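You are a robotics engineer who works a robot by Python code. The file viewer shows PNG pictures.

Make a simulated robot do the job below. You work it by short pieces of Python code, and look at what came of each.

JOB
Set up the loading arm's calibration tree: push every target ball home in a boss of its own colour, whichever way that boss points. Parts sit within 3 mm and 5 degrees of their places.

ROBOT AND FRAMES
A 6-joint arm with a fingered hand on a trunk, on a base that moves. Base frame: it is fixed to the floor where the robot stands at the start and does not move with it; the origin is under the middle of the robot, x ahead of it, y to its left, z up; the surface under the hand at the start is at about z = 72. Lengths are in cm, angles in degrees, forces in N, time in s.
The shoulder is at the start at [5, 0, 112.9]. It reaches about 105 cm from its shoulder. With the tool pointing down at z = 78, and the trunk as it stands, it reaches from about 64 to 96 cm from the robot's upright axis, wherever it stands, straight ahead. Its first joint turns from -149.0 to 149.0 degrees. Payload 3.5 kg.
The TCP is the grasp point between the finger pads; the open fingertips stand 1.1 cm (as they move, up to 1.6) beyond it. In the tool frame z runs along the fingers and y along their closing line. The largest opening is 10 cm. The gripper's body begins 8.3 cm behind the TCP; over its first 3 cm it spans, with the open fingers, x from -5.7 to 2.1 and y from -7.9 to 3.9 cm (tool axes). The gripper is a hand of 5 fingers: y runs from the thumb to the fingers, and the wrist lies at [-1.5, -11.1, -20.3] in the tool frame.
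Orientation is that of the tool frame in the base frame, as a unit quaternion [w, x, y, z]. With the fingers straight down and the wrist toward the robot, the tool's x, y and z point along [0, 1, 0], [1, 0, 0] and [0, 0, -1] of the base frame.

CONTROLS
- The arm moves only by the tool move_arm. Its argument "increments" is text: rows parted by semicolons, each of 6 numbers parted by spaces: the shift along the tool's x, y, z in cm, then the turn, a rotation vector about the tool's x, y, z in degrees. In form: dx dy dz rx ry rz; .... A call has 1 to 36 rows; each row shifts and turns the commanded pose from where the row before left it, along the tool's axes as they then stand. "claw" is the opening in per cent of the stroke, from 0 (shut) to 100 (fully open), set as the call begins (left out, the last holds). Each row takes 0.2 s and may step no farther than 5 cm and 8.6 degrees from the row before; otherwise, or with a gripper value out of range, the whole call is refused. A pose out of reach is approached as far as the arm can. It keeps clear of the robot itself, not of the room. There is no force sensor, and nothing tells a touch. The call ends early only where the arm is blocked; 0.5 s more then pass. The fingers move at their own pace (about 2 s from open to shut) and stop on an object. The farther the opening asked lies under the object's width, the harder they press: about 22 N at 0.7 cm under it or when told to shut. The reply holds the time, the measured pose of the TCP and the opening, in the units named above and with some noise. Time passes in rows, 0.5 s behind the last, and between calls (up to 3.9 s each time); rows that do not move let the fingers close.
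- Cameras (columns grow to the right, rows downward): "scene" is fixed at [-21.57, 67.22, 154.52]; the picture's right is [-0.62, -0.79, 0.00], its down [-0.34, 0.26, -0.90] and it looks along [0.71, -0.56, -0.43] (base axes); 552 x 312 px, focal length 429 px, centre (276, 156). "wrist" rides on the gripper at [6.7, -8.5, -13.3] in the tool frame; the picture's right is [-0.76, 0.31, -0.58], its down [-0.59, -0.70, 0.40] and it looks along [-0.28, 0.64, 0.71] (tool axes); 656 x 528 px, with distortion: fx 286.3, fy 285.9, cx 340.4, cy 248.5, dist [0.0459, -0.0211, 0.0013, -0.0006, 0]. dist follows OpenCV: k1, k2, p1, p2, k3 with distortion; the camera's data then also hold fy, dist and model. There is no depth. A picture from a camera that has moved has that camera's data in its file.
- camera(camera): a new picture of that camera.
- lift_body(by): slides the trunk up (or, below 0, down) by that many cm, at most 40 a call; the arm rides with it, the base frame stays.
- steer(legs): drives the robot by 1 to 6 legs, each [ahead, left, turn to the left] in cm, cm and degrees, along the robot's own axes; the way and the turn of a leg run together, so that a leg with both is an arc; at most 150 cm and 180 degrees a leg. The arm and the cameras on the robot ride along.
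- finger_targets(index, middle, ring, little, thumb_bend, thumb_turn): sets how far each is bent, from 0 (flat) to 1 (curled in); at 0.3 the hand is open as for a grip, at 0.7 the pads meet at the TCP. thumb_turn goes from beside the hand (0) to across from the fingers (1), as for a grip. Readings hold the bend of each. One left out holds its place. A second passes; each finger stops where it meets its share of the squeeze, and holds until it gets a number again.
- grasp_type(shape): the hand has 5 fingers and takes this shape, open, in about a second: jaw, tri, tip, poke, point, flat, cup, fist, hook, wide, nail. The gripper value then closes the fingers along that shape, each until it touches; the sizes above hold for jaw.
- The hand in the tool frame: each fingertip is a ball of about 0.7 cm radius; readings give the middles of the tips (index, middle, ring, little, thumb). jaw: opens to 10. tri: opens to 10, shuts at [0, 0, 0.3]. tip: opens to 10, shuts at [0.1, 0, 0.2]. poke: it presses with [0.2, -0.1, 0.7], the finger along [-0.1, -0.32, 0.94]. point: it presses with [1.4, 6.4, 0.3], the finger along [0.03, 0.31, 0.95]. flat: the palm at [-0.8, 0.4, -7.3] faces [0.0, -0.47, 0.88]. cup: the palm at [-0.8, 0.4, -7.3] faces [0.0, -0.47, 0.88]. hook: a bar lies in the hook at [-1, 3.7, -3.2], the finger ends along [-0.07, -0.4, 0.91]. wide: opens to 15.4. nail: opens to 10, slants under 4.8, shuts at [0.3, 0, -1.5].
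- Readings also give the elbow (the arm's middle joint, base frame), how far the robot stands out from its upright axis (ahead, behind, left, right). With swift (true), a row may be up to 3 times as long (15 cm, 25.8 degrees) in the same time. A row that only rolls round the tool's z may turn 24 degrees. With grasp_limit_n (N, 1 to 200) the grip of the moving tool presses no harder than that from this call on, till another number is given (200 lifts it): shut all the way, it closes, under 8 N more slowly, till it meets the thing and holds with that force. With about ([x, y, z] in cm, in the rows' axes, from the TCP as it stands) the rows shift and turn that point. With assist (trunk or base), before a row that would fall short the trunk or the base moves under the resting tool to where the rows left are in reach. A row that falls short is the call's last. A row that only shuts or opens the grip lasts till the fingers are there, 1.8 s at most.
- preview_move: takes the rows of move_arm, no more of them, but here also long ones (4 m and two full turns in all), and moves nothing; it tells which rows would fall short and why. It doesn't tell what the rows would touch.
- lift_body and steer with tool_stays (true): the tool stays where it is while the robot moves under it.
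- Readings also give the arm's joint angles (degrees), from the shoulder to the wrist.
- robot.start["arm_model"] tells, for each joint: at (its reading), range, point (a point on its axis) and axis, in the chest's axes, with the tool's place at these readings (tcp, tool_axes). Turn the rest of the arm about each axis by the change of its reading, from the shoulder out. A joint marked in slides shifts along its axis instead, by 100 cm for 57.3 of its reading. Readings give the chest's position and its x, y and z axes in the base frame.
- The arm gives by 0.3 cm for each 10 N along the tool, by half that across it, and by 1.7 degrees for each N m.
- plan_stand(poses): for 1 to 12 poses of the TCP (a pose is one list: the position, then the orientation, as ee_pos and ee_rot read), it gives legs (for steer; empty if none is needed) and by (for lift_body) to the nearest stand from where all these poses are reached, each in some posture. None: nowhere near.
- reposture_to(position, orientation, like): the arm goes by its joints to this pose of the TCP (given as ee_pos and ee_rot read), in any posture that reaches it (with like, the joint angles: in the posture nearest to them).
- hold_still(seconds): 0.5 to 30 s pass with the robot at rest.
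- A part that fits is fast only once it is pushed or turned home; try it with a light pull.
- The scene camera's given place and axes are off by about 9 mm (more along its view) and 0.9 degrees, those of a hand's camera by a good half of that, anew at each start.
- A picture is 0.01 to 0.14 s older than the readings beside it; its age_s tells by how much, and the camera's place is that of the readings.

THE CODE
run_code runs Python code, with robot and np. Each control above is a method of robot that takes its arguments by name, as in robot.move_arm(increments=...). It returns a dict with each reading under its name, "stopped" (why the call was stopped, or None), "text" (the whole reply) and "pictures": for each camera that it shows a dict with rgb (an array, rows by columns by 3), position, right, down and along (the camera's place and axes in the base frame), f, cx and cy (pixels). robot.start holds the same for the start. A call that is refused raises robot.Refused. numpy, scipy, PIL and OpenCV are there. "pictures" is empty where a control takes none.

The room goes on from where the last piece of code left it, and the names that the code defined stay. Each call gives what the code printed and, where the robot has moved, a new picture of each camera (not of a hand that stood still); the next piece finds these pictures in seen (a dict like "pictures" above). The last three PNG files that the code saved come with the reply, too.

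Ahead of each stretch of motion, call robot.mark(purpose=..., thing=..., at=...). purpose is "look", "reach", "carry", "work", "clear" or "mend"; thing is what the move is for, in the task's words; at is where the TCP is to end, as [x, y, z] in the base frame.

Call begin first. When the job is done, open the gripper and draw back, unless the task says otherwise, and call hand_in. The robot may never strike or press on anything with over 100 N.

Request:
begin()

```text
The code runs in /workdir/runs/start0.
clock: 0.0
ee_pos: [58.89, -48.18, 127.25]
ee_rot: [0.0, 0.707, 0.707, 0.0]
finger_gap: 9.99
shape: jaw
bend: [0.3, 0.3, 0.3, 0.3, 0.3, 0.98]
fingertips: [[0.64, 5.53, -0.01], [-1.1, 5.76, 0.37], [-2.88, 5.7, -0.04], [-4.32, 5.27, -2.1], [-0.01, -5.77, 0.29]]
joint angles: [49.2, 117.9, 0.0, 15.0, 27.1, -91.5, -42.0]
elbow: [42.2, -42.87, 142.85]
trunk travel left (down, up): [-62.4, 8.6]
robot x, y, heading: [-0.13, -0.15, 0.2]
stands out: [66.0, 31.0, 31.0, 54.9]
chest position: [0.07, -0.1, 112.86]
chest axes: [[1.0, 0.0, -0.0005], [0.0, 1.0, 0.0005], [0.0005, -0.0005, 1.0]]
at 0 s; pictures: scene, wrist
```

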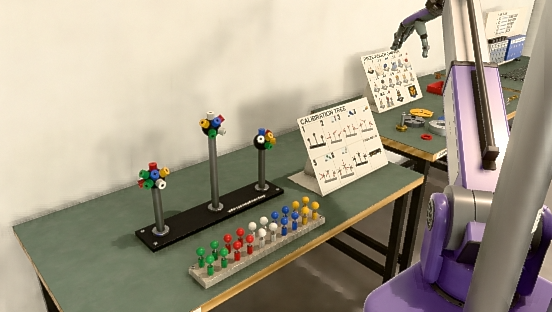

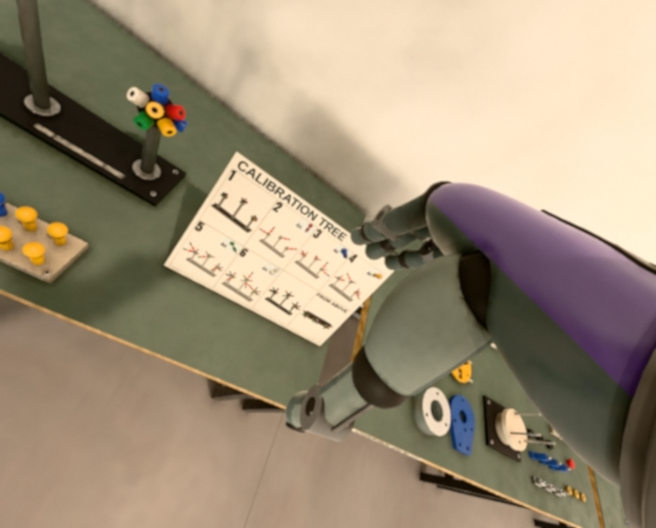

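```python
import json, cv2, os
from PIL import Image
s=robot.start
for k,v in s.items():
    if k not in('pictures',): print(k, v)
for c,p in s['pictures'].items():
    print(c,{k:v for k,v in p.items() if k!='rgb'})
im=s['pictures']['scene']['rgb']
Image.fromarray(im).crop((110,80,400,300)).resize((1450,1100),Image.LANCZOS).save('a.png')
im=s['pictures']['wrist']['rgb']
Image.fromarray(im).crop((0,0,400,360)).resize((1400,1260),Image.LANCZOS).save('b.png')
print(os.listdir('.'))
```

```text
stopped None
text clock: 0.0
ee_pos: [58.89, -48.18, 127.25]
ee_rot: [0.0, 0.707, 0.707, 0.0]
finger_gap: 9.99
shape: jaw
bend: [0.3, 0.3, 0.3, 0.3, 0.3, 0.98]
fingertips: [[0.64, 5.53, -0.01], [-1.1, 5.76, 0.37], [-2.88, 5.7, -0.04], [-4.32, 5.27, -2.1], [-0.01, -5.77, 0.29]]
joint angles: [49.2, 117.9, 0.0, 15.0, 27.1, -91.5, -42.0]
elbow: [42.2, -42.87, 142.85]
trunk travel left (down, up): [-62.4, 8.6]
robot x, y, heading: [-0.13, -0.15, 0.2]
stands out: [66.0, 31.0, 31.0, 54.9]
chest position: [0.07, -0.1, 112.86]
chest axes: [[1.0, 0.0, -0.0005], [0.0, 1.0, 0.0005], [0.0005, -0.0005, 1.0]]
clock 0.0
ee_pos [58.89, -48.18, 127.25]
ee_rot [0.0, 0.707, 0.707, 0.0]
finger_gap 9.99
shape jaw
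bend [0.3, 0.3, 0.3, 0.3, 0.3, 0.98]
fingertips [[0.64, 5.53, -0.01], [-1.1, 5.76, 0.37], [-2.88, 5.7, -0.04], [-4.32, 5.27, -2.1], [-0.01, -5.77, 0.29]]
joint angles [49.2, 117.9, 0.0, 15.0, 27.1, -91.5, -42.0]
elbow [42.2, -42.87, 142.85]
trunk travel left (down, up) [-62.4, 8.6]
robot x, y, heading [-0.13, -0.15, 0.2]
stands out [66.0, 31.0, 31.0, 54.9]
chest position [0.07, -0.1, 112.86]
chest axes [[1.0, 0.0, -0.0005], [0.0, 1.0, 0.0005], [0.0005, -0.0005, 1.0]]
arm_model {'at': [49.24, 117.9, 0.0, 14.96, 27.13, -91.51, -42.04], 'range': [[-147.0, 147.0], [38.0, 138.0], [0.0, 0.0], [0.0, 19.0], [-164.0, 164.0], [-115.0, 115.0], [-172.0, 172.0]], 'point': [[4.95, 0.05, -12.97], [4.95, 0.06, 0.03], [25.71, -24.04, 16.9], [41.92, -42.84, 30.07], [41.92, -42.84, 30.07], [47.69, -49.54, 34.75], [51.6, -49.54, 29.56]], 'axis': [[0.0005, -0.0005, -1.0], [-0.7575, -0.6529, 0.0], [0.0, 0.0, 0.0], [0.5768, -0.6692, 0.4685], [0.5768, -0.6692, 0.4685], [-0.5347, -0.7428, -0.4029], [0.6022, -0.0005, -0.7984]], 'slides': [False, False, False, True, False, False, False], 'tcp': [58.82, -48.05, 14.46], 'tool_axes': [[0.0, 1.0, -0.0006], [1.0, 0.0, 0.0005], [0.0005, -0.0006, -1.0]]}
scene {'position': array([-21.57,  67.22, 154.52]), 'right': array([-0.6154, -0.7882,  0.    ]), 'down': array([-0.3385,  0.2643, -0.9031]), 'along': array([ 0.7118, -0.5557, -0.4295]), 'f': 428.6, 'cx': 276.0, 'cy': 156.0, 'age_s': 0.042}
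wrist {'position': array([ 50.47, -41.48, 140.33]), 'right': array([ 0.3071, -0.7565,  0.5773]), 'down': array([-0.7035, -0.589 , -0.3976]), 'along': array([ 0.6408, -0.284 , -0.7132]), 'f': 286.3, 'cx': 340.4, 'cy': 248.5, 'fy': 285.9, 'dist': array([ 0.0459, -0.0211,  0.0013, -0.0006,  0.    ]), 'model': 'radial', 'age_s': 0.022}
['now.json', '.link', '.new', 'a.png', '.mark', '.shown', 'printed.txt', 'pics', 'b.png']
at 0 s; pictures: a.png, b.png
```

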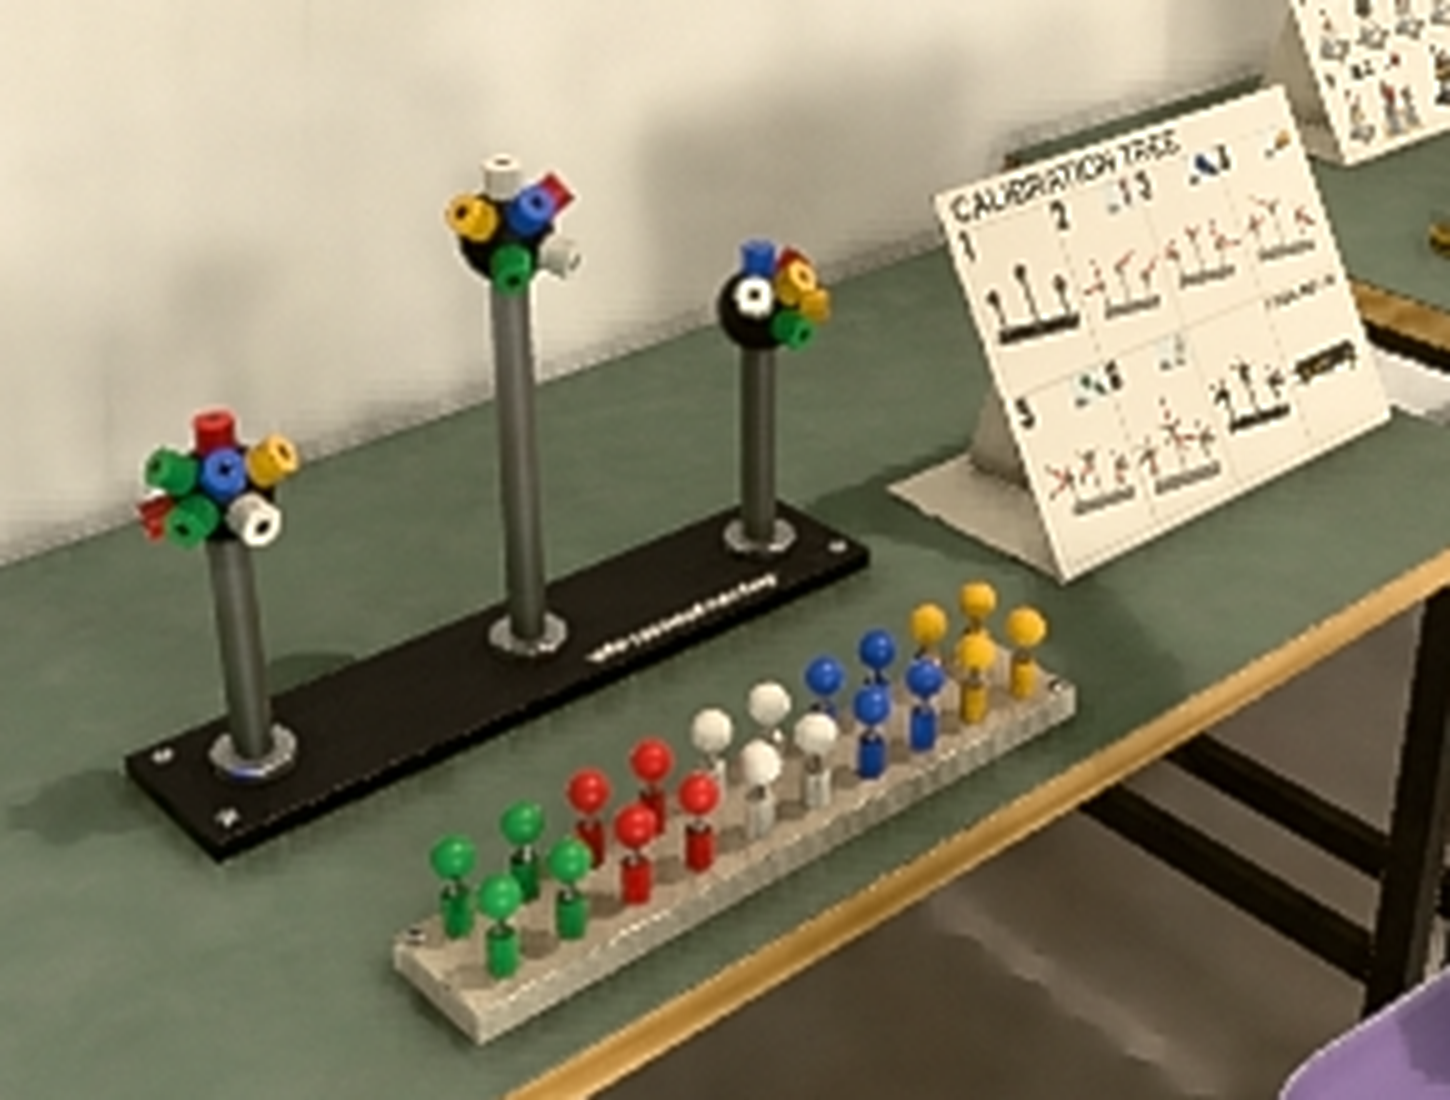

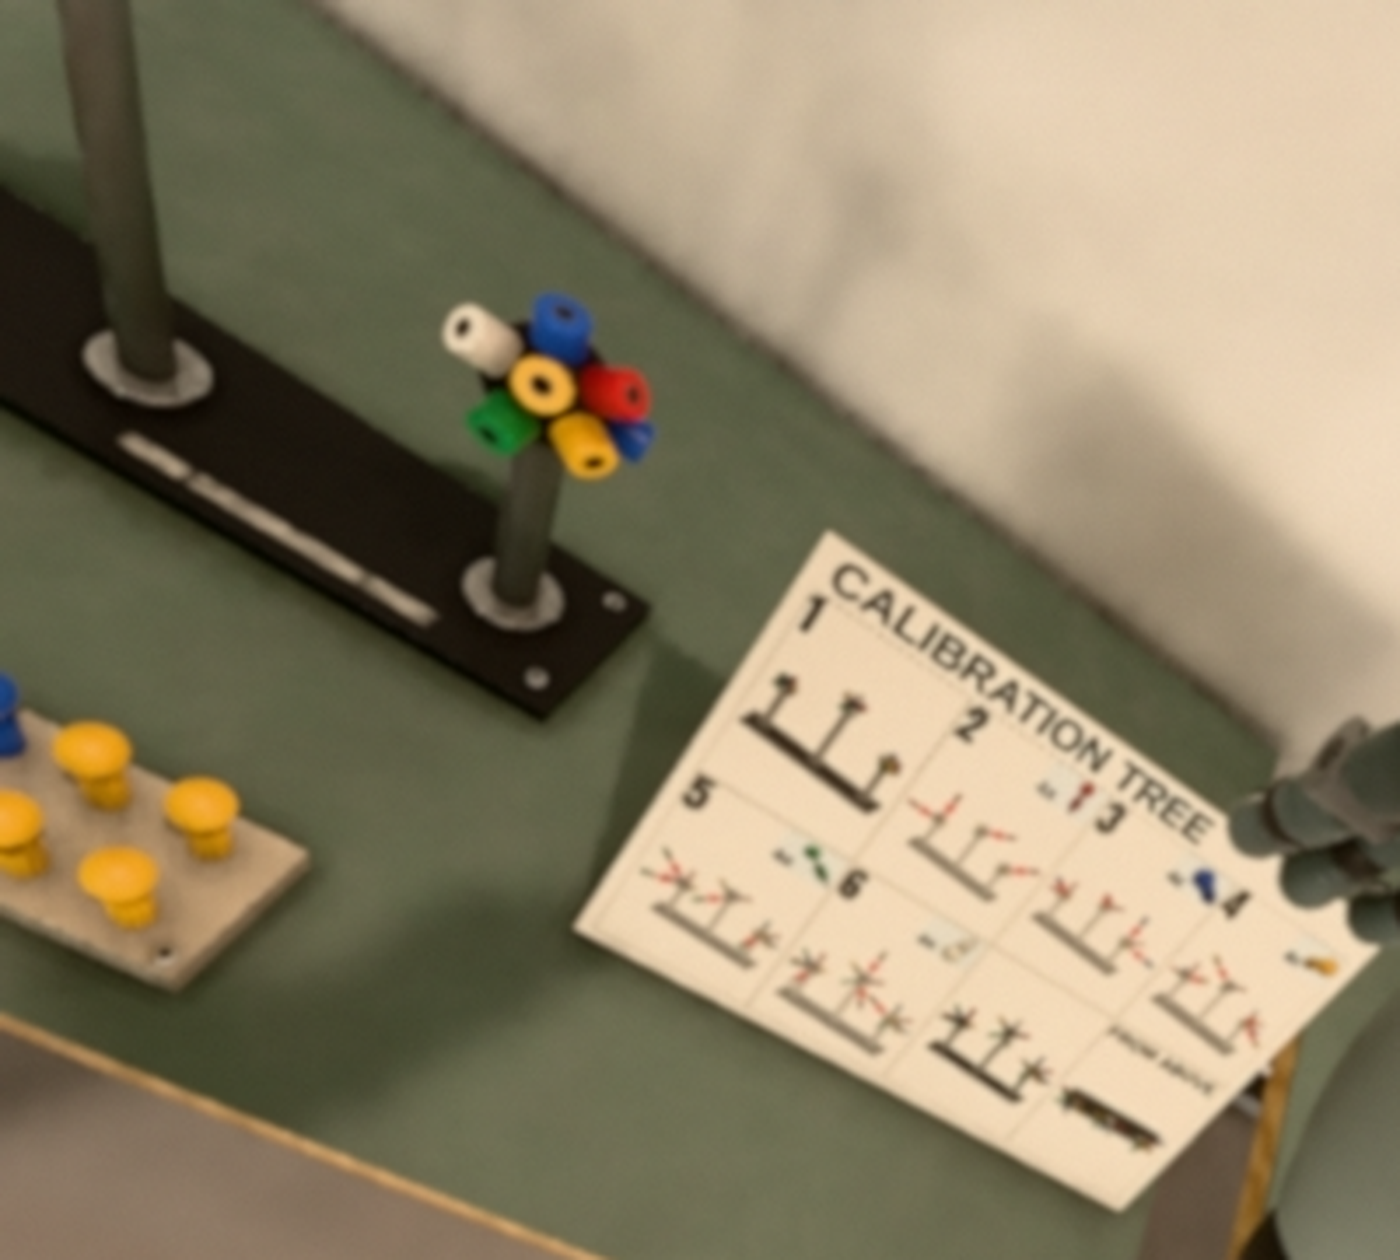

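```python
import time
from scipy.spatial.transform import Rotation as Rot
from scipy.optimize import least_squares
def grab(cam,n=8):
    ps=[robot.camera(camera=cam) for _ in range(n)]
    p=dict(ps[-1]['pictures'][cam])
    p['rgb']=np.mean([q['pictures'][cam]['rgb'].astype(np.float32) for q in ps],0)
    return p,ps
S0,ps=grab('scene',16)
print(ps[0]['text']); print(ps[-1]['text'])
W0,ps=grab('wrist',16)
print(ps[0]['text']); print([q['pictures']['wrist']['position'] for q in ps[:4]])
def camR(p): return np.array([p['right'],p['down'],p['along']],float).T
def proj(p,X):
    X=np.atleast_2d(X); c=(X-p['position'])@camR(p)
    x=c[:,0]/c[:,2]; y=c[:,1]/c[:,2]
    if 'dist' in p:
        k1,k2,p1,p2,k3=p['dist']; r2=x*x+y*y; f=1+k1*r2+k2*r2*r2+k3*r2**3
        x,y=x*f+2*p1*x*y+p2*(r2+2*x*x), y*f+p1*(r2+2*y*y)+2*p2*x*y
    return np.stack([p['f']*x+p['cx'],p.get('fy',p['f'])*y+p['cy']],1)
def ray(p,uv):
    uv=np.atleast_2d(np.array(uv,float))
    K=np.array([[p['f'],0,p['cx']],[0,p.get('fy',p['f']),p['cy']],[0,0,1]])
    n=cv2.undistortPoints(uv[:,None,:],K,np.array(p.get('dist',np.zeros(5)),float))[:,0]
    d=np.c_[n,np.ones(len(n))]@camR(p).T
    return d/np.linalg.norm(d,axis=1)[:,None]
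def tri(obs):
    A=np.zeros((3,3));b=np.zeros(3)
    for p,uv in obs:
        d=ray(p,uv)[0];M=np.eye(3)-np.outer(d,d);A+=M;b+=M@p['position']
    X=np.linalg.solve(A,b)
    return X,[np.round(proj(p,X)[0]-uv,1) for p,uv in obs]
def onz(p,uv,z):
    d=ray(p,uv)[0]; return p['position']+d*(z-p['position'][2])/d[2]
def crop(p,box,sc,name=None):
    im=Image.fromarray(np.clip(p['rgb'],0,255).astype(np.uint8)).crop(box)
    im=im.resize((im.width*sc,im.height*sc),Image.BICUBIC)
    if name: im.save(name)
    return im
sa=lambda u,v:(110+u/5,80+v/5)
wb=lambda u,v:(u/3.5,v/3.5)
for n,a,b in [('plate front right top',(868,550),(545,708)),('plate back right',(785,503),(650,603)),('screw',(838,547),(537,678)),('flange R',(760,535),(513,593)),('flange M',(528,634),(149,368)),('yellow1',(977,600),(201,805)),('yellow2',(928,623),(93,752)),('yellow3',(1026,627),(119,876)),('white boss R',(754,295),(463,328)),('blue boss R',(757,246),(564,313)),('card corner',(1064,580),(574,929)),('card top',(935,198),(828,531))]:
    print(n,tri([(S0,sa(*a)),(W0,wb(*b))]))
a=crop(S0,(130,150,180,200),14);b=crop(S0,(185,102,235,152),14);c=crop(S0,(238,118,288,168),14)
o=Image.new('RGB',(2100,700));[o.paste(x,(700*i,0)) for i,x in enumerate((a,b,c))];o.save('a.png')
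crop(W0,(150,140,410,360),6,'b.png')
```

```text
taken
taken
taken
[array([ 50.47, -41.48, 140.33]), array([ 50.47, -41.48, 140.33]), array([ 50.47, -41.48, 140.33]), array([ 50.47, -41.48, 140.33])]
plate front right top (array([ 87.78154665, -22.0792758 ,  72.92455183]), [array([0.6, 0.5]), array([ 0.2, -1.2])])
plate back right (array([ 98.57121723, -21.60539263,  73.05584281]), [array([-0.9, -0.8]), array([-0.5,  1.9])])
screw (array([ 89.26633736, -20.40433724,  73.05964645]), [array([0.7, 0.6]), array([ 0.3, -1.4])])
flange R (array([ 92.99576031, -15.82400818,  74.00457873]), [array([0.7, 0.7]), array([ 0.3, -1.5])])
flange M (array([91.45182399,  5.3048774 , 74.05769434]), [array([0.9, 1. ]), array([ 0.4, -2.2])])
yellow1 (array([ 70.12147794, -17.34967047,  78.71815812]), [array([0.9, 0.6]), array([ 0.4, -2. ])])
yellow2 (array([ 69.78178682, -12.78769653,  78.76064056]), [array([1.1, 0.7]), array([ 0.5, -2.5])])
yellow3 (array([ 65.66081546, -17.7496437 ,  78.63714261]), [array([0.9, 0.6]), array([ 0.5, -2.2])])
white boss R (array([ 90.01455576, -13.3949789 ,  95.40969948]), [array([0.5, 0.7]), array([ 0.4, -1.8])])
blue boss R (array([ 93.09377877, -15.95537919,  97.45393538]), [array([0.5, 0.7]), array([ 0.4, -1.9])])
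card corner (array([ 76.95208203, -32.38624319,  71.60270655]), [array([0.8, 0.5]), array([ 0.2, -1.5])])
card top (array([ 91.89999455, -31.43314105,  98.00916797]), [array([0.3, 0.3]), array([ 0.2, -0.8])])
at 0 s; pictures: b.png
```

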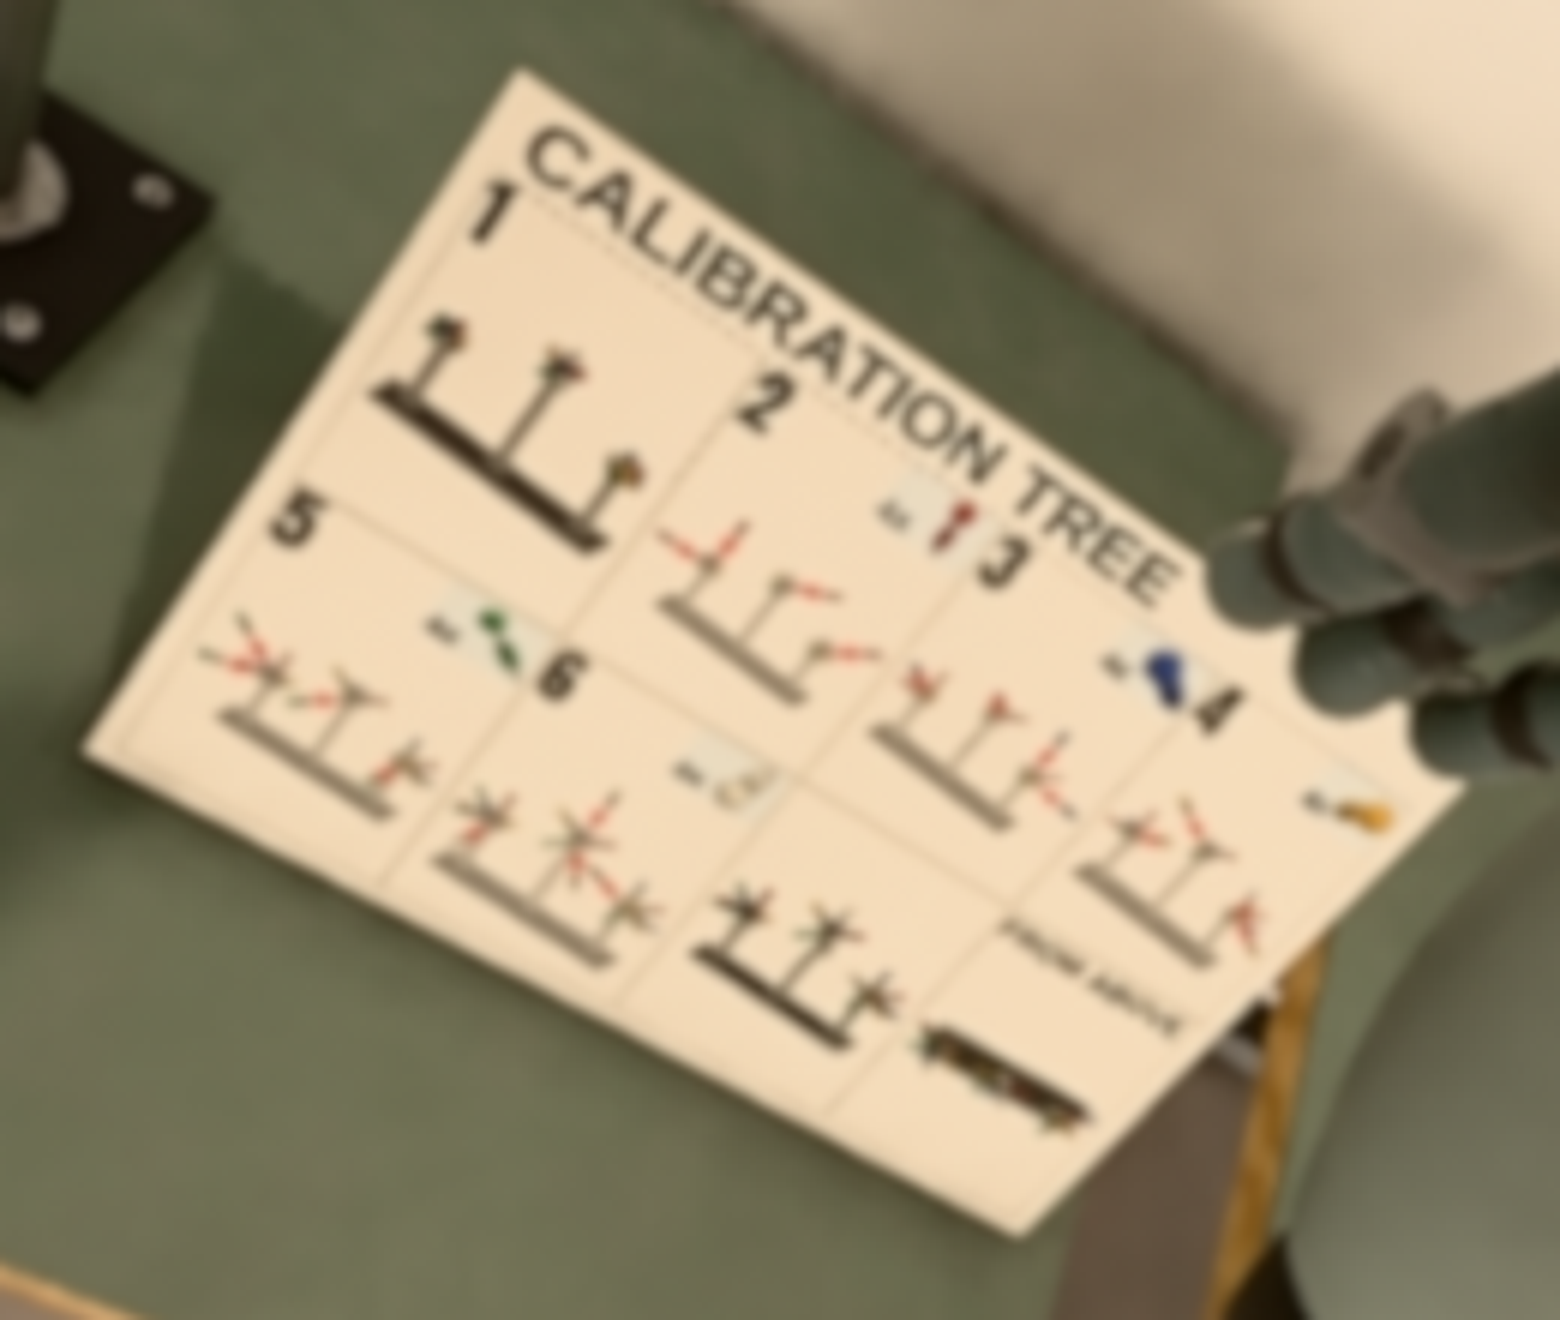

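View /workdir/runs/start0/a.png

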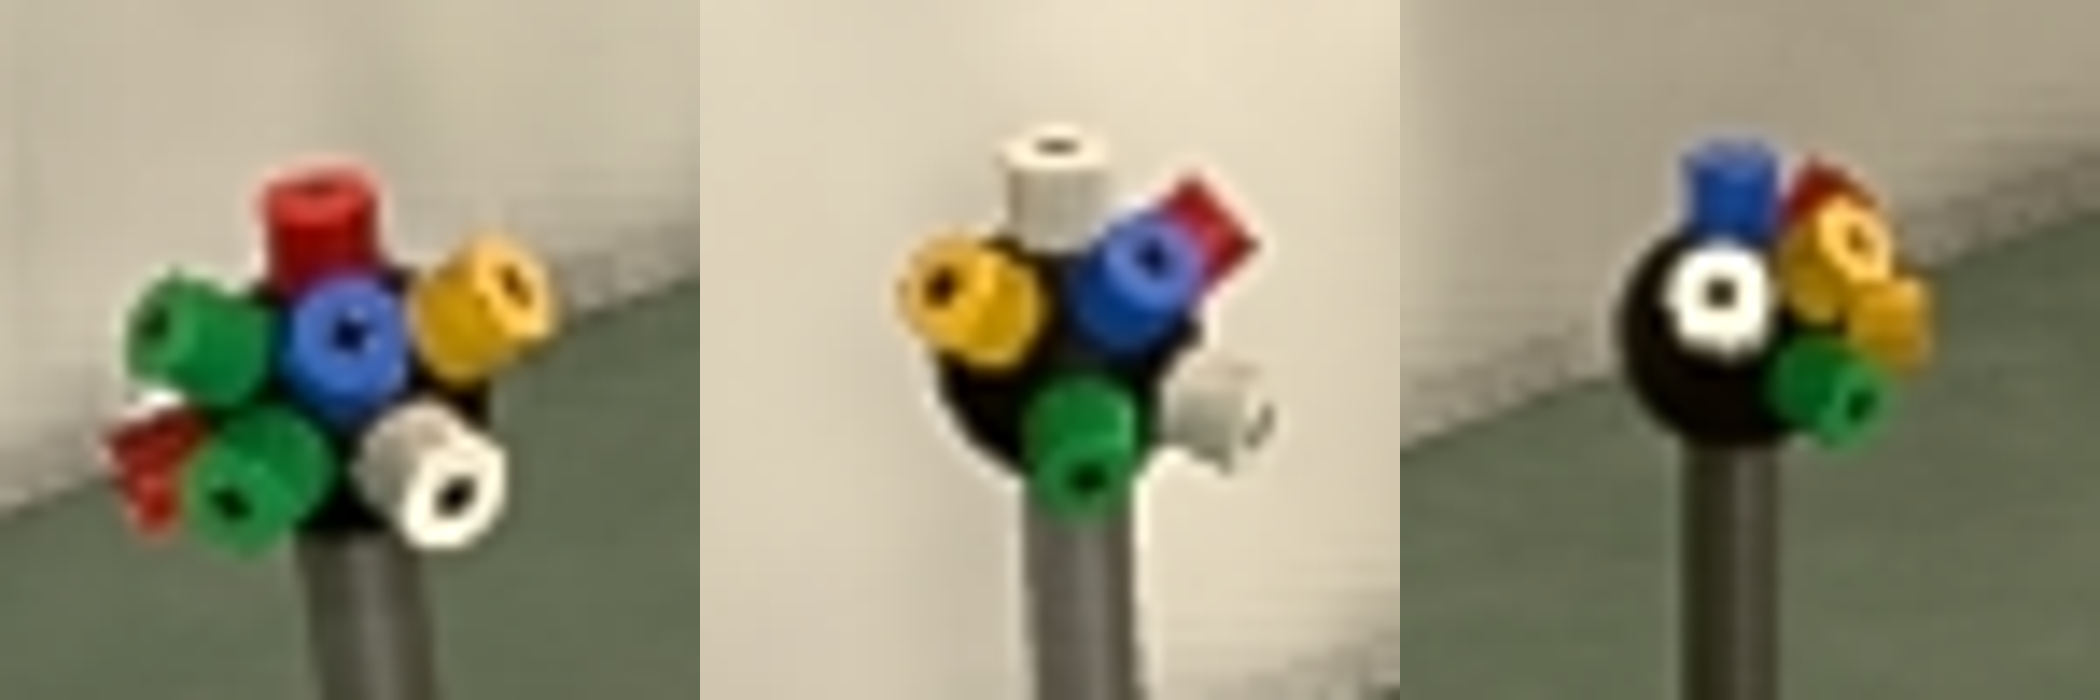

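```python
import pickle
from scipy.spatial.transform import Slerp
np.set_printoptions(precision=3,suppress=True,linewidth=160)
def q2R(q): return Rot.from_quat([q[1],q[2],q[3],q[0]]).as_matrix()
def R2q(R): q=Rot.from_matrix(R).as_quat(); return [q[3],q[0],q[1],q[2]]
def rv(v): return Rot.from_rotvec(np.radians(np.array(v,float))).as_matrix()
def lg(R): return np.degrees(Rot.from_matrix(R).as_rotvec())
def unit(v): v=np.array(v,float); return v/np.linalg.norm(v)
R0=np.array([[0,1,0],[1,0,0],[0,0,-1.]])
AM=robot.start['arm_model']
def fk(j,chest=np.array([0.07,-0.1,112.86])):
    R=np.eye(3);t=np.zeros(3)
    for i in range(7):
        a=np.array(AM['axis'][i]);d=j[i]-AM['at'][i]
        if i==2: continue
        a=unit(a)
        if AM['slides'][i]: t=t+R@a*d*100/57.3
        else:
            Ri=rv(a*d);p=np.array(AM['point'][i]); t=t+R@(p-Ri@p);R=R@Ri
    return chest+R@np.array(AM['tcp'])+t, R@np.array(AM['tool_axes']).T
JI=[0,1,3,4,5,6]
def ik(p,R,j0,chest=np.array([0.07,-0.1,112.86])):
    def f(x):
        j=np.zeros(7);j[JI]=x;pp,RR=fk(j,chest);return np.r_[pp-p,lg(RR@R.T)*0.3]
    r=least_squares(f,np.array(j0,float)[JI],method='lm');j=np.zeros(7);j[JI]=r.x;return j
class St: pass
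st=St(); st.p=np.array(s['ee_pos']); st.R=R0.copy(); st.j=np.array(s['joint angles']); st.last=s
LOG=[]; VIEWS={}
def rows_for(poses,p=None,R=None):
    p=st.p if p is None else p; R=st.R if R is None else R
    rows=[]
    for pp,RR in poses:
        d=np.round(R.T@(pp-p),4); r=np.round(lg(R.T@RR),4)
        rows.append(np.r_[d,r]); p=p+R@d; R=R@rv(r)
    return rows,p,R
def txt(rows): return '; '.join(' '.join('%.4f'%x for x in r) for r in rows)
def line(p0,Ra,p1,Rb,v=4.0,w=7.5,ease=True,n=None):
    w_=lg(Ra.T@Rb); m=max(np.linalg.norm(p1-p0)/v,np.linalg.norm(w_)/w)
    if n is None: n=max(1,int(np.ceil(m+(1 if ease and m>1.5 else 0))))
    if ease and n>=3:
        wt=np.ones(n);wt[0]=wt[-1]=0.5; ts=np.cumsum(wt)/wt.sum()
    else: ts=np.arange(1,n+1)/n
    return [(p0+(p1-p0)*t,Ra@rv(w_*t)) for t in ts]
def note(r):
    st.last=r; st.j=np.array(r['joint angles']); LOG.append({k:v for k,v in r.items() if k!='pictures'})
    Rm=q2R(r['ee_rot'])
    print('t',r['clock'],'pos',r['ee_pos'],'err',np.array(r['ee_pos'])-st.p,'rot err',np.round(lg(st.R.T@Rm),2),'gap',r['finger_gap'],'j',r['joint angles'],'chest',r['chest position'],'STOP:' ,r['stopped'])
def run(poses,**kw):
    rows,p,R=rows_for(poses)
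    r=robot.move_arm(increments=txt(rows),**kw); st.p,st.R=p,R; note(r); return r
def view(name,n=6,scene=False):
    p,_=grab('wrist',n); r=st.last
    p.update(ee=np.array(r['ee_pos']),eR=q2R(r['ee_rot']),cp=st.p.copy(),cR=st.R.copy(),tips=np.array(r['fingertips']),j=st.j.copy(),chest=np.array(r['chest position']))
    VIEWS[name]=p
    if scene: VIEWS[name+'_s'],_=grab('scene',n)
    return p
W0.update(ee=np.array(s['ee_pos']),eR=q2R(s['ee_rot']),cp=st.p.copy(),cR=st.R.copy(),tips=np.array(s['fingertips']),j=st.j.copy(),chest=np.array(s['chest position']))
VIEWS['w0']=W0; VIEWS['s0']=S0
CP=np.array([6.7,-8.5,-13.3]); CR=R0.T@camR(W0)
def fakecam(p,R):
    q={k:W0[k] for k in('f','fy','cx','cy','dist')}; q['position']=p+R@CP; M=R@CR; q['right'],q['down'],q['along']=M.T; return q
HUB=np.array([[89.9,26.4,90.5],[91.4,5.3,103.5],[93,-15.9,93]])
for i,uv in enumerate([(130+348/14,150+395/14),(185+365/14,102+350/14),(238+325/14,118+335/14)]):
    d=ray(S0,uv)[0]; t=(HUB[i,:2]-S0['position'][:2])@d[:2]/(d[:2]@d[:2]); print(S0['position']+t*d)
print(onz(S0,sa(253,749),74))
for uv in [(453,857),(522,822),(500,895),(570,859),(588,791),(651,760),(636,826),(697,793)]: print(onz(S0,sa(*uv),78.7))
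for p,R in [((76,-24,106),rv([0,-15,0])@R0),((76,-4,110),rv([0,0,25])@rv([0,-20,0])@R0),((74,16,102),rv([0,0,30])@rv([0,-15,0])@R0),((66,12,88),R0)]:
    p=np.array(p,float); c=fakecam(p,R); print(p,ik(p,R,st.j),c['position'],proj(c,HUB).round(0).tolist(),np.linalg.norm(HUB-c['position'],axis=1),proj(c,[[66,12,78]]))
```

```text
[89.846 26.254 93.395]
[ 91.378   5.26  104.263]
[ 93.196 -15.628  92.853]
[91.186 26.208 74.   ]
[67.983 24.145 78.7  ]
[68.369 19.457 78.7  ]
[63.478 23.734 78.7  ]
[63.79  19.064 78.7  ]
[68.55  14.887 78.7  ]
[68.85  10.256 78.7  ]
[64.026 14.499 78.7  ]
[64.452  9.955 78.7  ]
[ 76. -24. 106.] [ 24.841  99.185   0.      7.672  24.644 -52.611 -31.456] [ 64.347 -17.3   116.647] [[8.0, 66.0], [60.0, -30.0], [242.0, 216.0]] [56.976 37.622 37.177] [[2056.018  117.934]]
[ 76.  -4. 110.] [ 12.781 102.164   0.      6.072  37.413 -57.8   -45.037] [ 61.807  -3.226 119.591] [[151.0, 171.0], [307.0, 221.0], [367.0, 390.0]] [50.132 34.747 42.904] [[-74.384 403.714]]
[ 74.  16. 102.] [ -6.883  95.898   0.      4.922  24.279 -48.899 -31.209] [ 60.558  15.976 112.647] [[300.0, 235.0], [501.0, 323.0], [543.0, 519.0]] [38.211 33.895 49.543] [[114.153 536.627]]
[66. 12. 88.] [-11.952  84.827   0.      1.818  -9.479 -48.843  15.893] [ 57.5  18.7 101.3] [[317.0, -7.0], [606.0, 44.0], [585.0, 239.0]] [35.01  36.519 50.262] [[270.909 335.45 ]]
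at 0 s; pictures: none, as the robot has not moved
```

```python
HUB=np.array([[91.2,26.2,92.8],[91.5,5.3,104.2],[93,-15.8,93]])
pA=np.array([77,-23,104.]);RA=rv([0,0,20])@rv([0,-18,0])@R0
c=fakecam(pA,RA);print(proj(c,HUB),np.linalg.norm(HUB-c['position'],axis=1))
robot.mark(purpose='look',thing='bosses of the calibration tree, on the way to the red target balls',at=pA.tolist())
r=run(line(st.p,st.R,pA,RA))
A=view('A',scene=True)
print(A['position'],st.R.T@(A['position']-st.p), lg(camR(A).T@st.R@CR))
crop(A,(0,0,656,528),2,'a.png')
```

```text
[[ 52.916  -3.656]
 [207.541  30.899]
 [292.397 244.456]] [58.716 39.745 36.78 ]
t 3.4 pos [77.14, -22.97, 104.07] err [0.14 0.03 0.07] rot err [0.04 0.21 0.08] gap 9.99 j [28.0, 96.3, 0.0, 9.5, 43.9, -61.3, -57.3] chest [0.09, -0.03, 112.9] STOP: None
[ 63.29 -20.91 114.1 ] [  6.653  -8.452 -13.366] [ 0.02   0.061 -0.027]
at 3 s; pictures: scene, wrist, a.png
```

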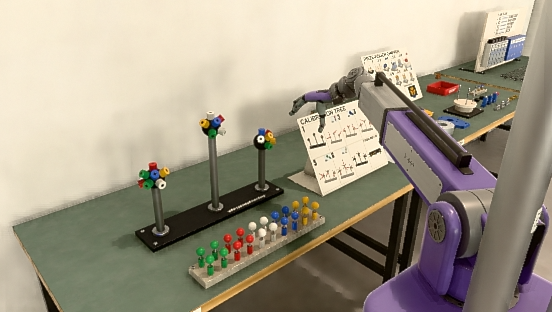

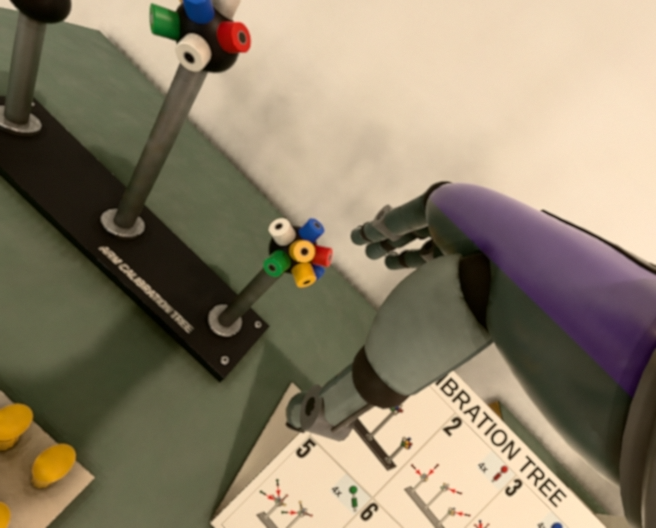

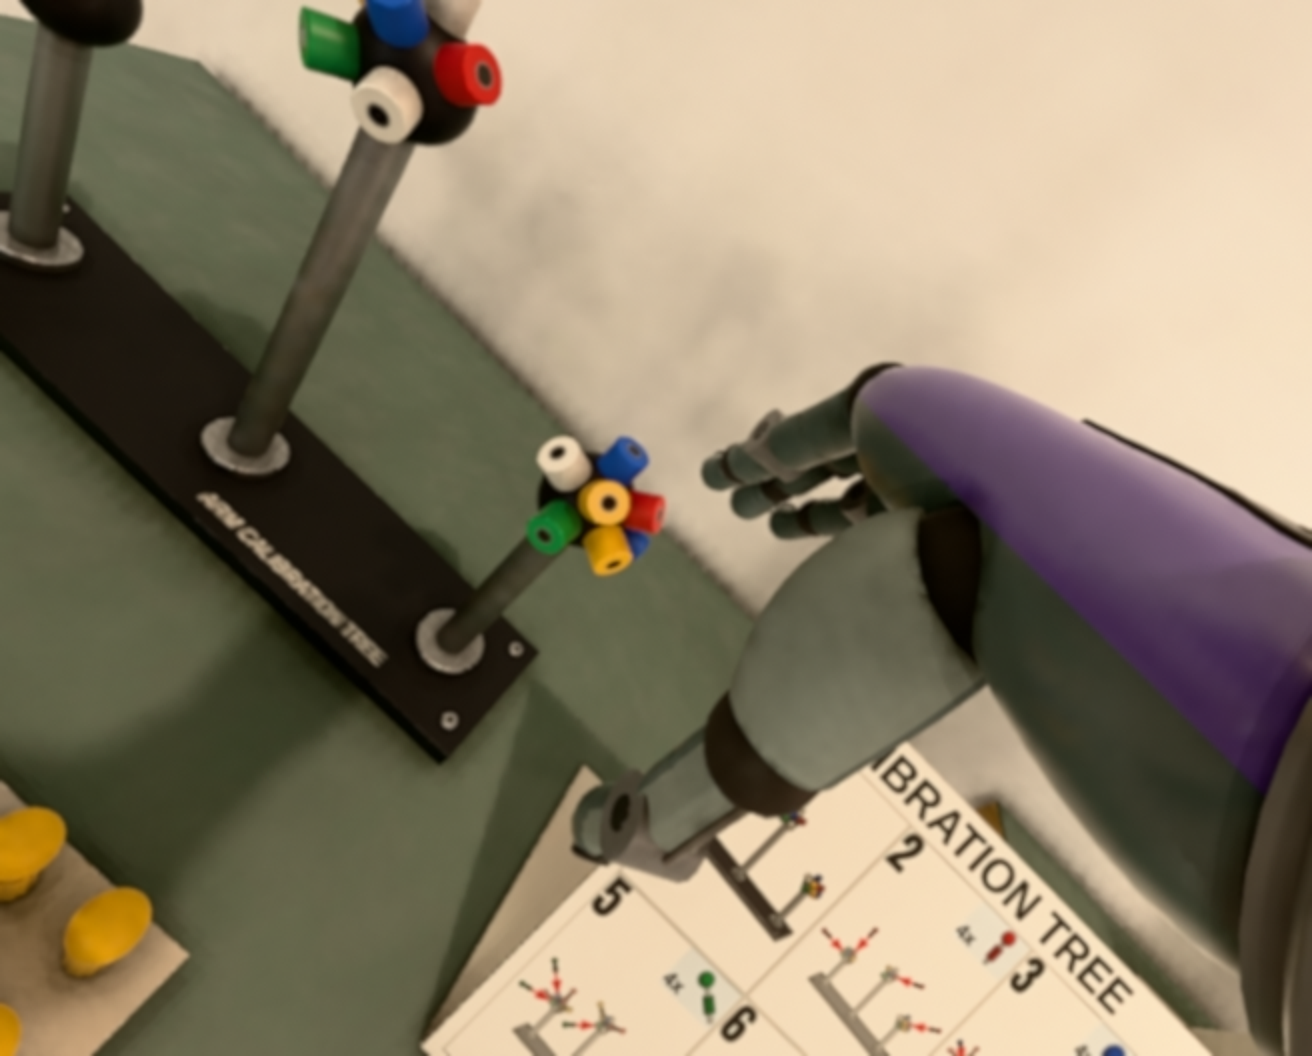

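```python
pB=np.array([77,1,108.]);RB=rv([0,0,5])@rv([0,-25,0])@R0
c=fakecam(pB,RB);print(proj(c,HUB),np.linalg.norm(HUB-c['position'],axis=1))
robot.mark(purpose='look',thing='bosses of the calibration tree, on the way to the red target balls',at=pB.tolist())
r=run(line(st.p,st.R,pB,RB))
B=view('B',scene=True)
print(B['position'],st.R.T@(B['position']-st.p), lg(camR(B).T@st.R@CR))
crop(B,(0,0,656,528),2,'a.png')
crop(A,(240,420,520,528),6,'b.png')
```

```text
[[ 73.762 166.534]
 [300.366 220.489]
 [371.971 369.995]] [41.649 30.919 44.043]
t 5.5 pos [77.09, 1.19, 108.14] err [0.09 0.19 0.14] rot err [ 0.25 -0.08  0.26] gap 9.99 j [2.2, 99.5, 0.0, 3.6, 10.1, -38.2, -11.1] chest [0.19, 0.09, 112.86] STOP: None
[ 63.28   6.57 116.57] [  6.745  -8.325 -13.338] [ 0.203 -0.025 -0.19 ]
at 6 s; pictures: scene, wrist, a.png, b.png
```

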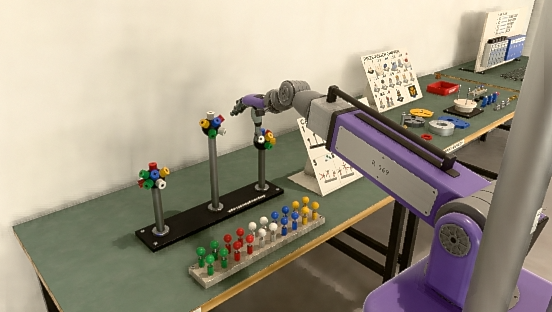

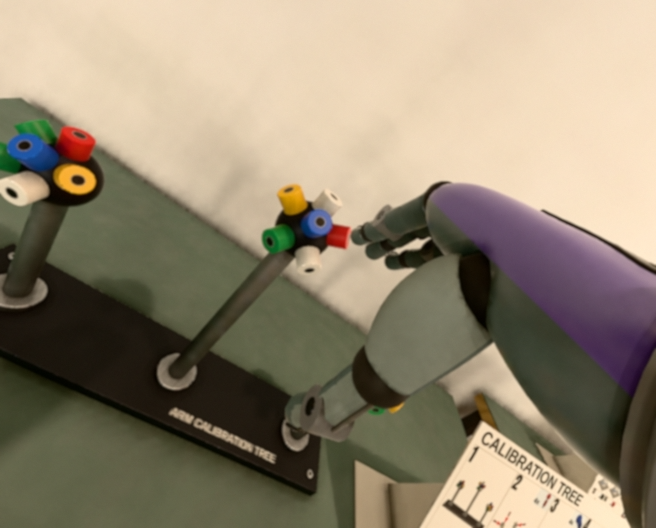

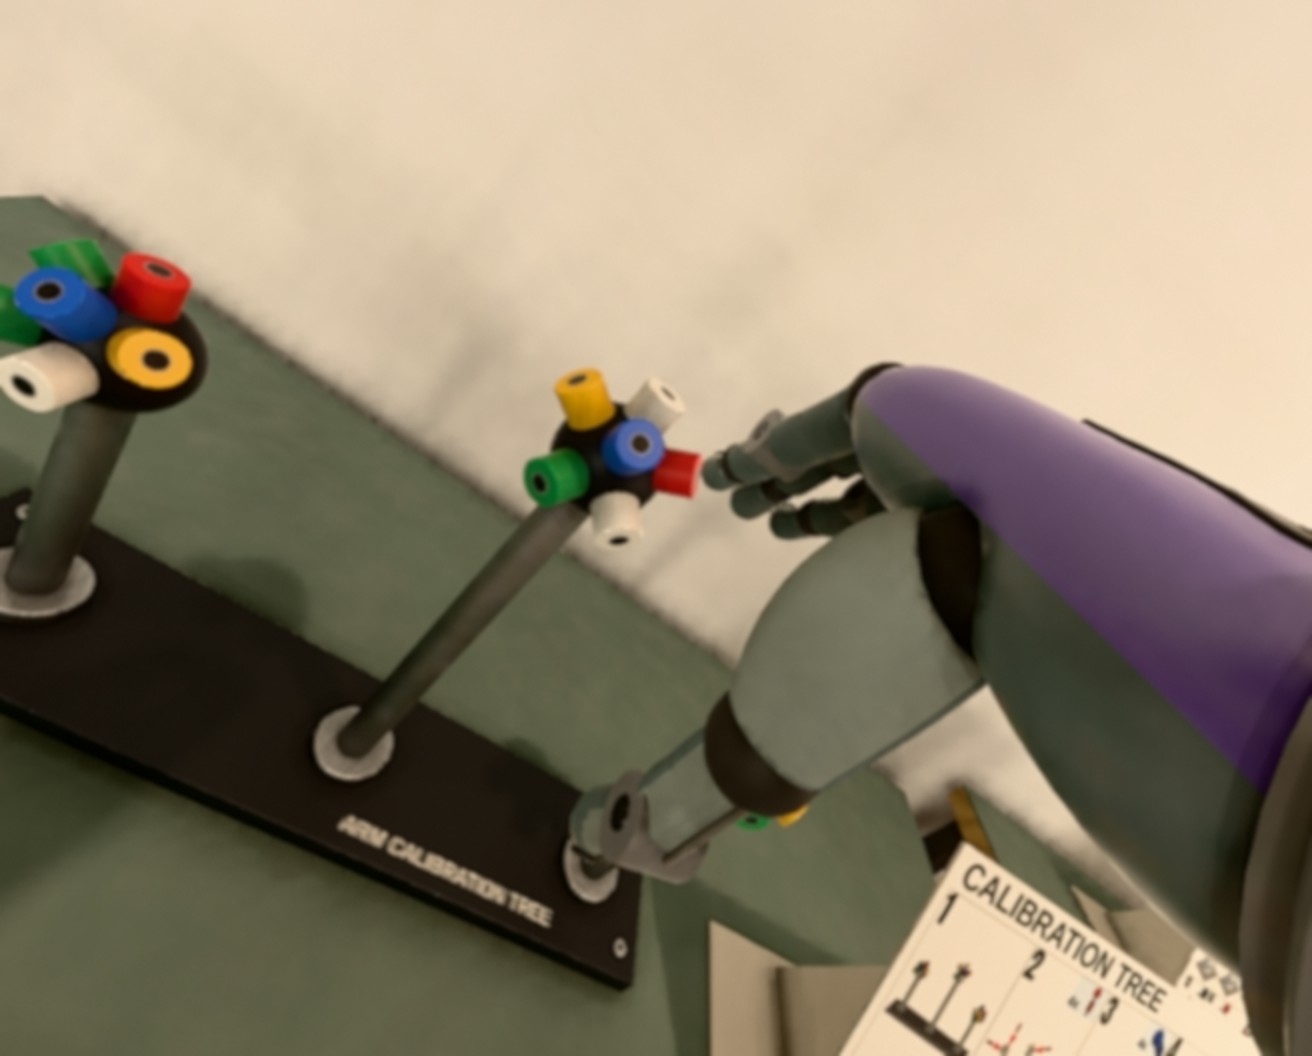

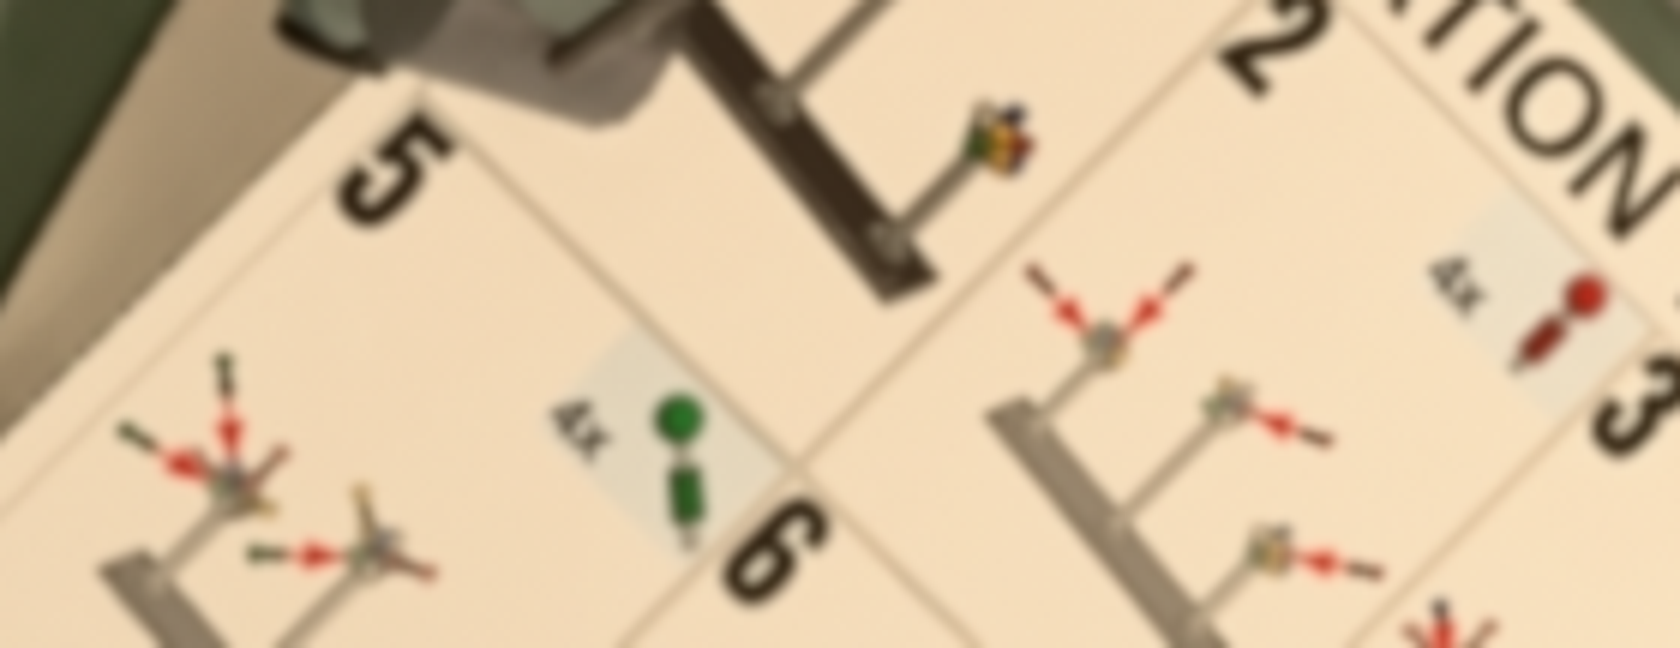

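```python
pC=np.array([74,20,97.]);RC=rv([0,0,8])@rv([0,-18,0])@R0
c=fakecam(pC,RC);print(proj(c,HUB),np.linalg.norm(HUB-c['position'],axis=1))
robot.mark(purpose='look',thing='bosses of the calibration tree, on the way to the red target balls',at=pC.tolist())
r=run(line(st.p,st.R,pC,RC))
C=view('C',scene=True)
print(C['position'],st.R.T@(C['position']-st.p), lg(camR(C).T@st.R@CR),r['robot x, y, heading'])
crop(C,(0,0,656,528),2,'a.png')
```

```text
[[309.607 193.892]
 [521.066 254.532]
 [538.615 394.866]] [33.412 36.391 53.672]
t 7.9 pos [73.9, 20.08, 97.07] err [-0.1   0.08  0.07] rot err [ 0.24 -0.25 -0.08] gap 9.99 j [-17.2, 90.2, 0.0, 4.0, -12.9, -36.4, 15.6] chest [0.18, 0.14, 112.86] STOP: None
[ 60.98  25.12 107.02] [  6.882  -8.488 -13.294] [ 0.134 -0.059  0.308] [-0.13, -0.15, 0.2]
at 8 s; pictures: scene, wrist, a.png
```

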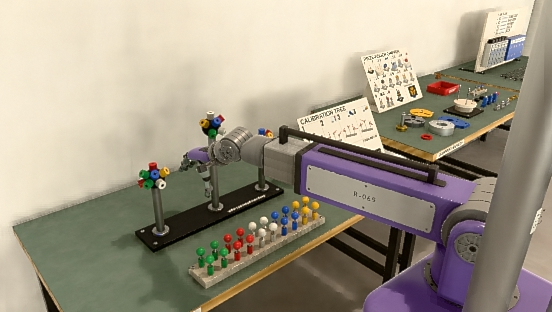

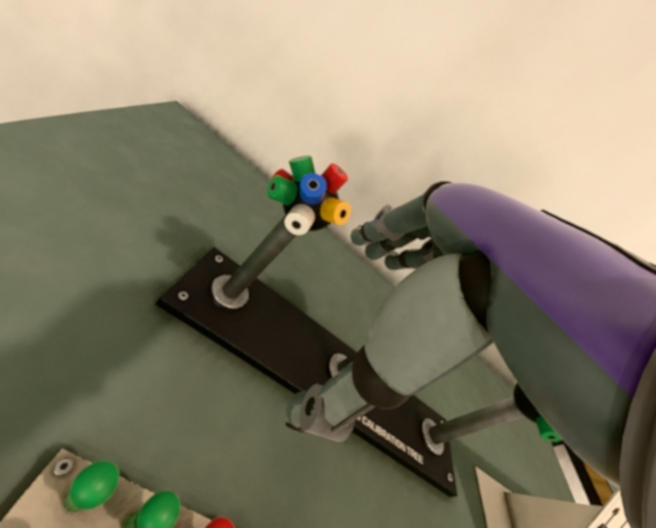

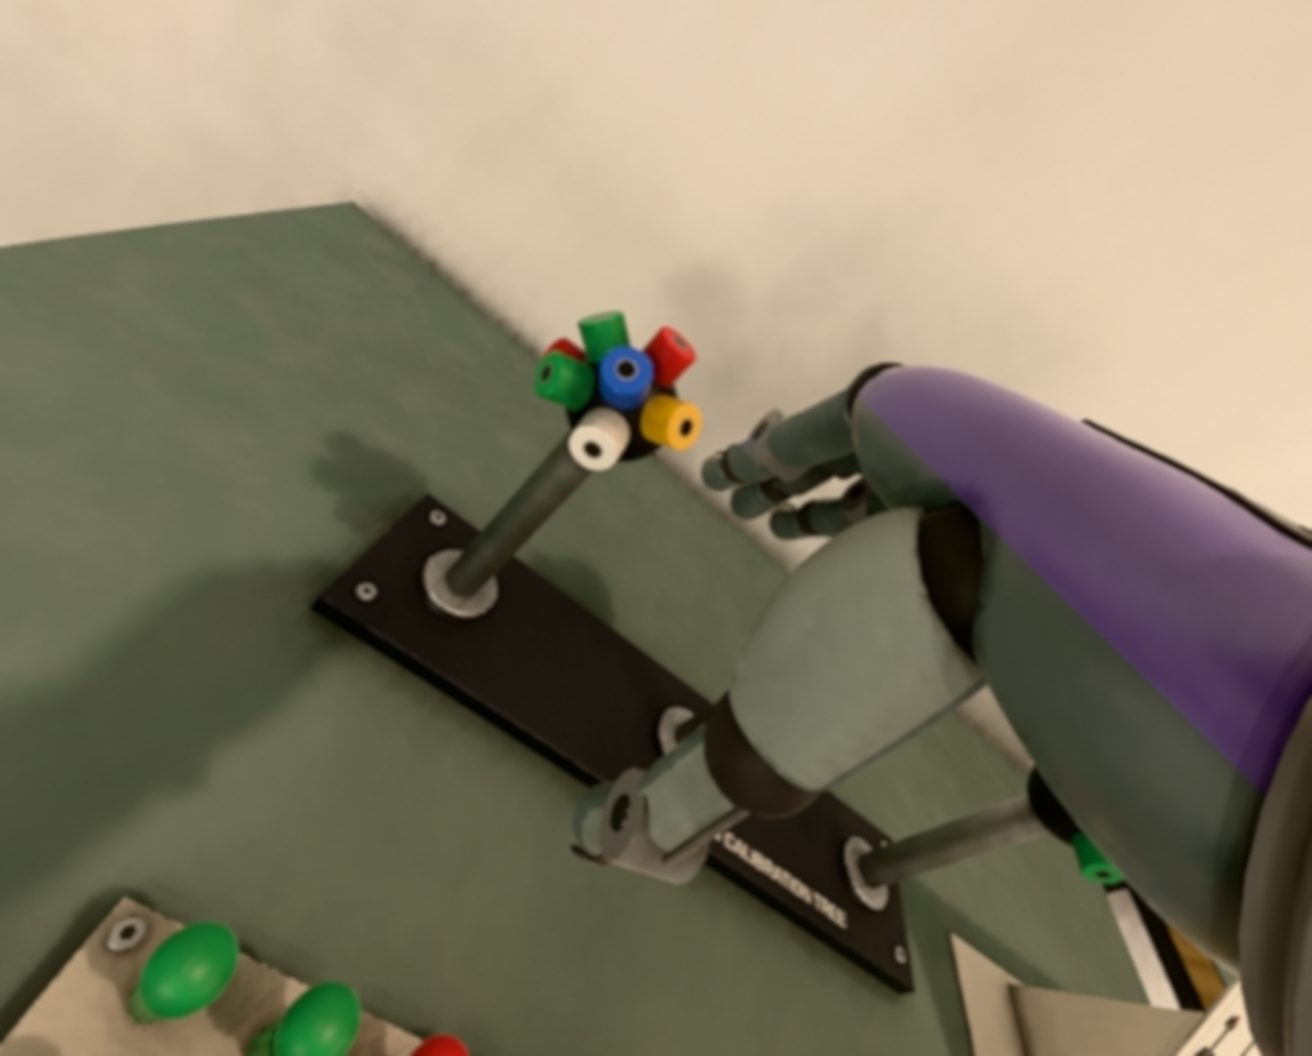

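```python
pD=np.array([67.5,14,86.]);RD=R0.copy()
robot.mark(purpose='reach',thing='red target ball',at=[68.5,14.6,78.9])
r=robot.grasp_type(shape='tri'); note(r); print(r['fingertips'],r['bend'])
r=run(line(st.p,st.R,pD,RD),claw=40)
print(r['fingertips'],r['bend'])
D=view('D',scene=True)
crop(D,(0,0,656,528),2,'a.png')
crop(VIEWS['D_s'],(170,150,340,290),8,'b.png')
```

```text
t 8.8 pos [73.9, 20.07, 97.07] err [-0.1   0.07  0.07] rot err [ 0.24 -0.25 -0.08] gap 9.97 j [-17.2, 90.2, 0.0, 4.0, -12.9, -36.4, 15.6] chest [0.18, 0.14, 112.86] STOP: None
[[0.92, 5.54, 0.02], [-0.91, 5.69, 0.34], [-2.54, -1.64, -3.78], [-3.62, -1.34, -3.97], [-0.01, -5.77, 0.29]] [0.31, 0.3, 0.92, 0.9, 0.29, 0.98]
t 10.4 pos [67.6, 13.86, 86.19] err [ 0.1  -0.14  0.19] rot err [ 0.16  0.   -0.  ] gap 4.21 j [-13.4, 83.1, 0.0, 3.0, -10.8, -47.5, 18.3] chest [0.18, 0.13, 112.86] STOP: None
[[0.92, 2.35, 0.28], [-0.87, 2.32, 0.34], [-2.27, -1.73, -4.25], [-3.31, -1.69, -4.89], [0.12, -2.81, 0.18]] [0.57, 0.57, 0.94, 0.96, 0.53, 1.0]
at 10 s; pictures: scene, wrist, a.png, b.png
```

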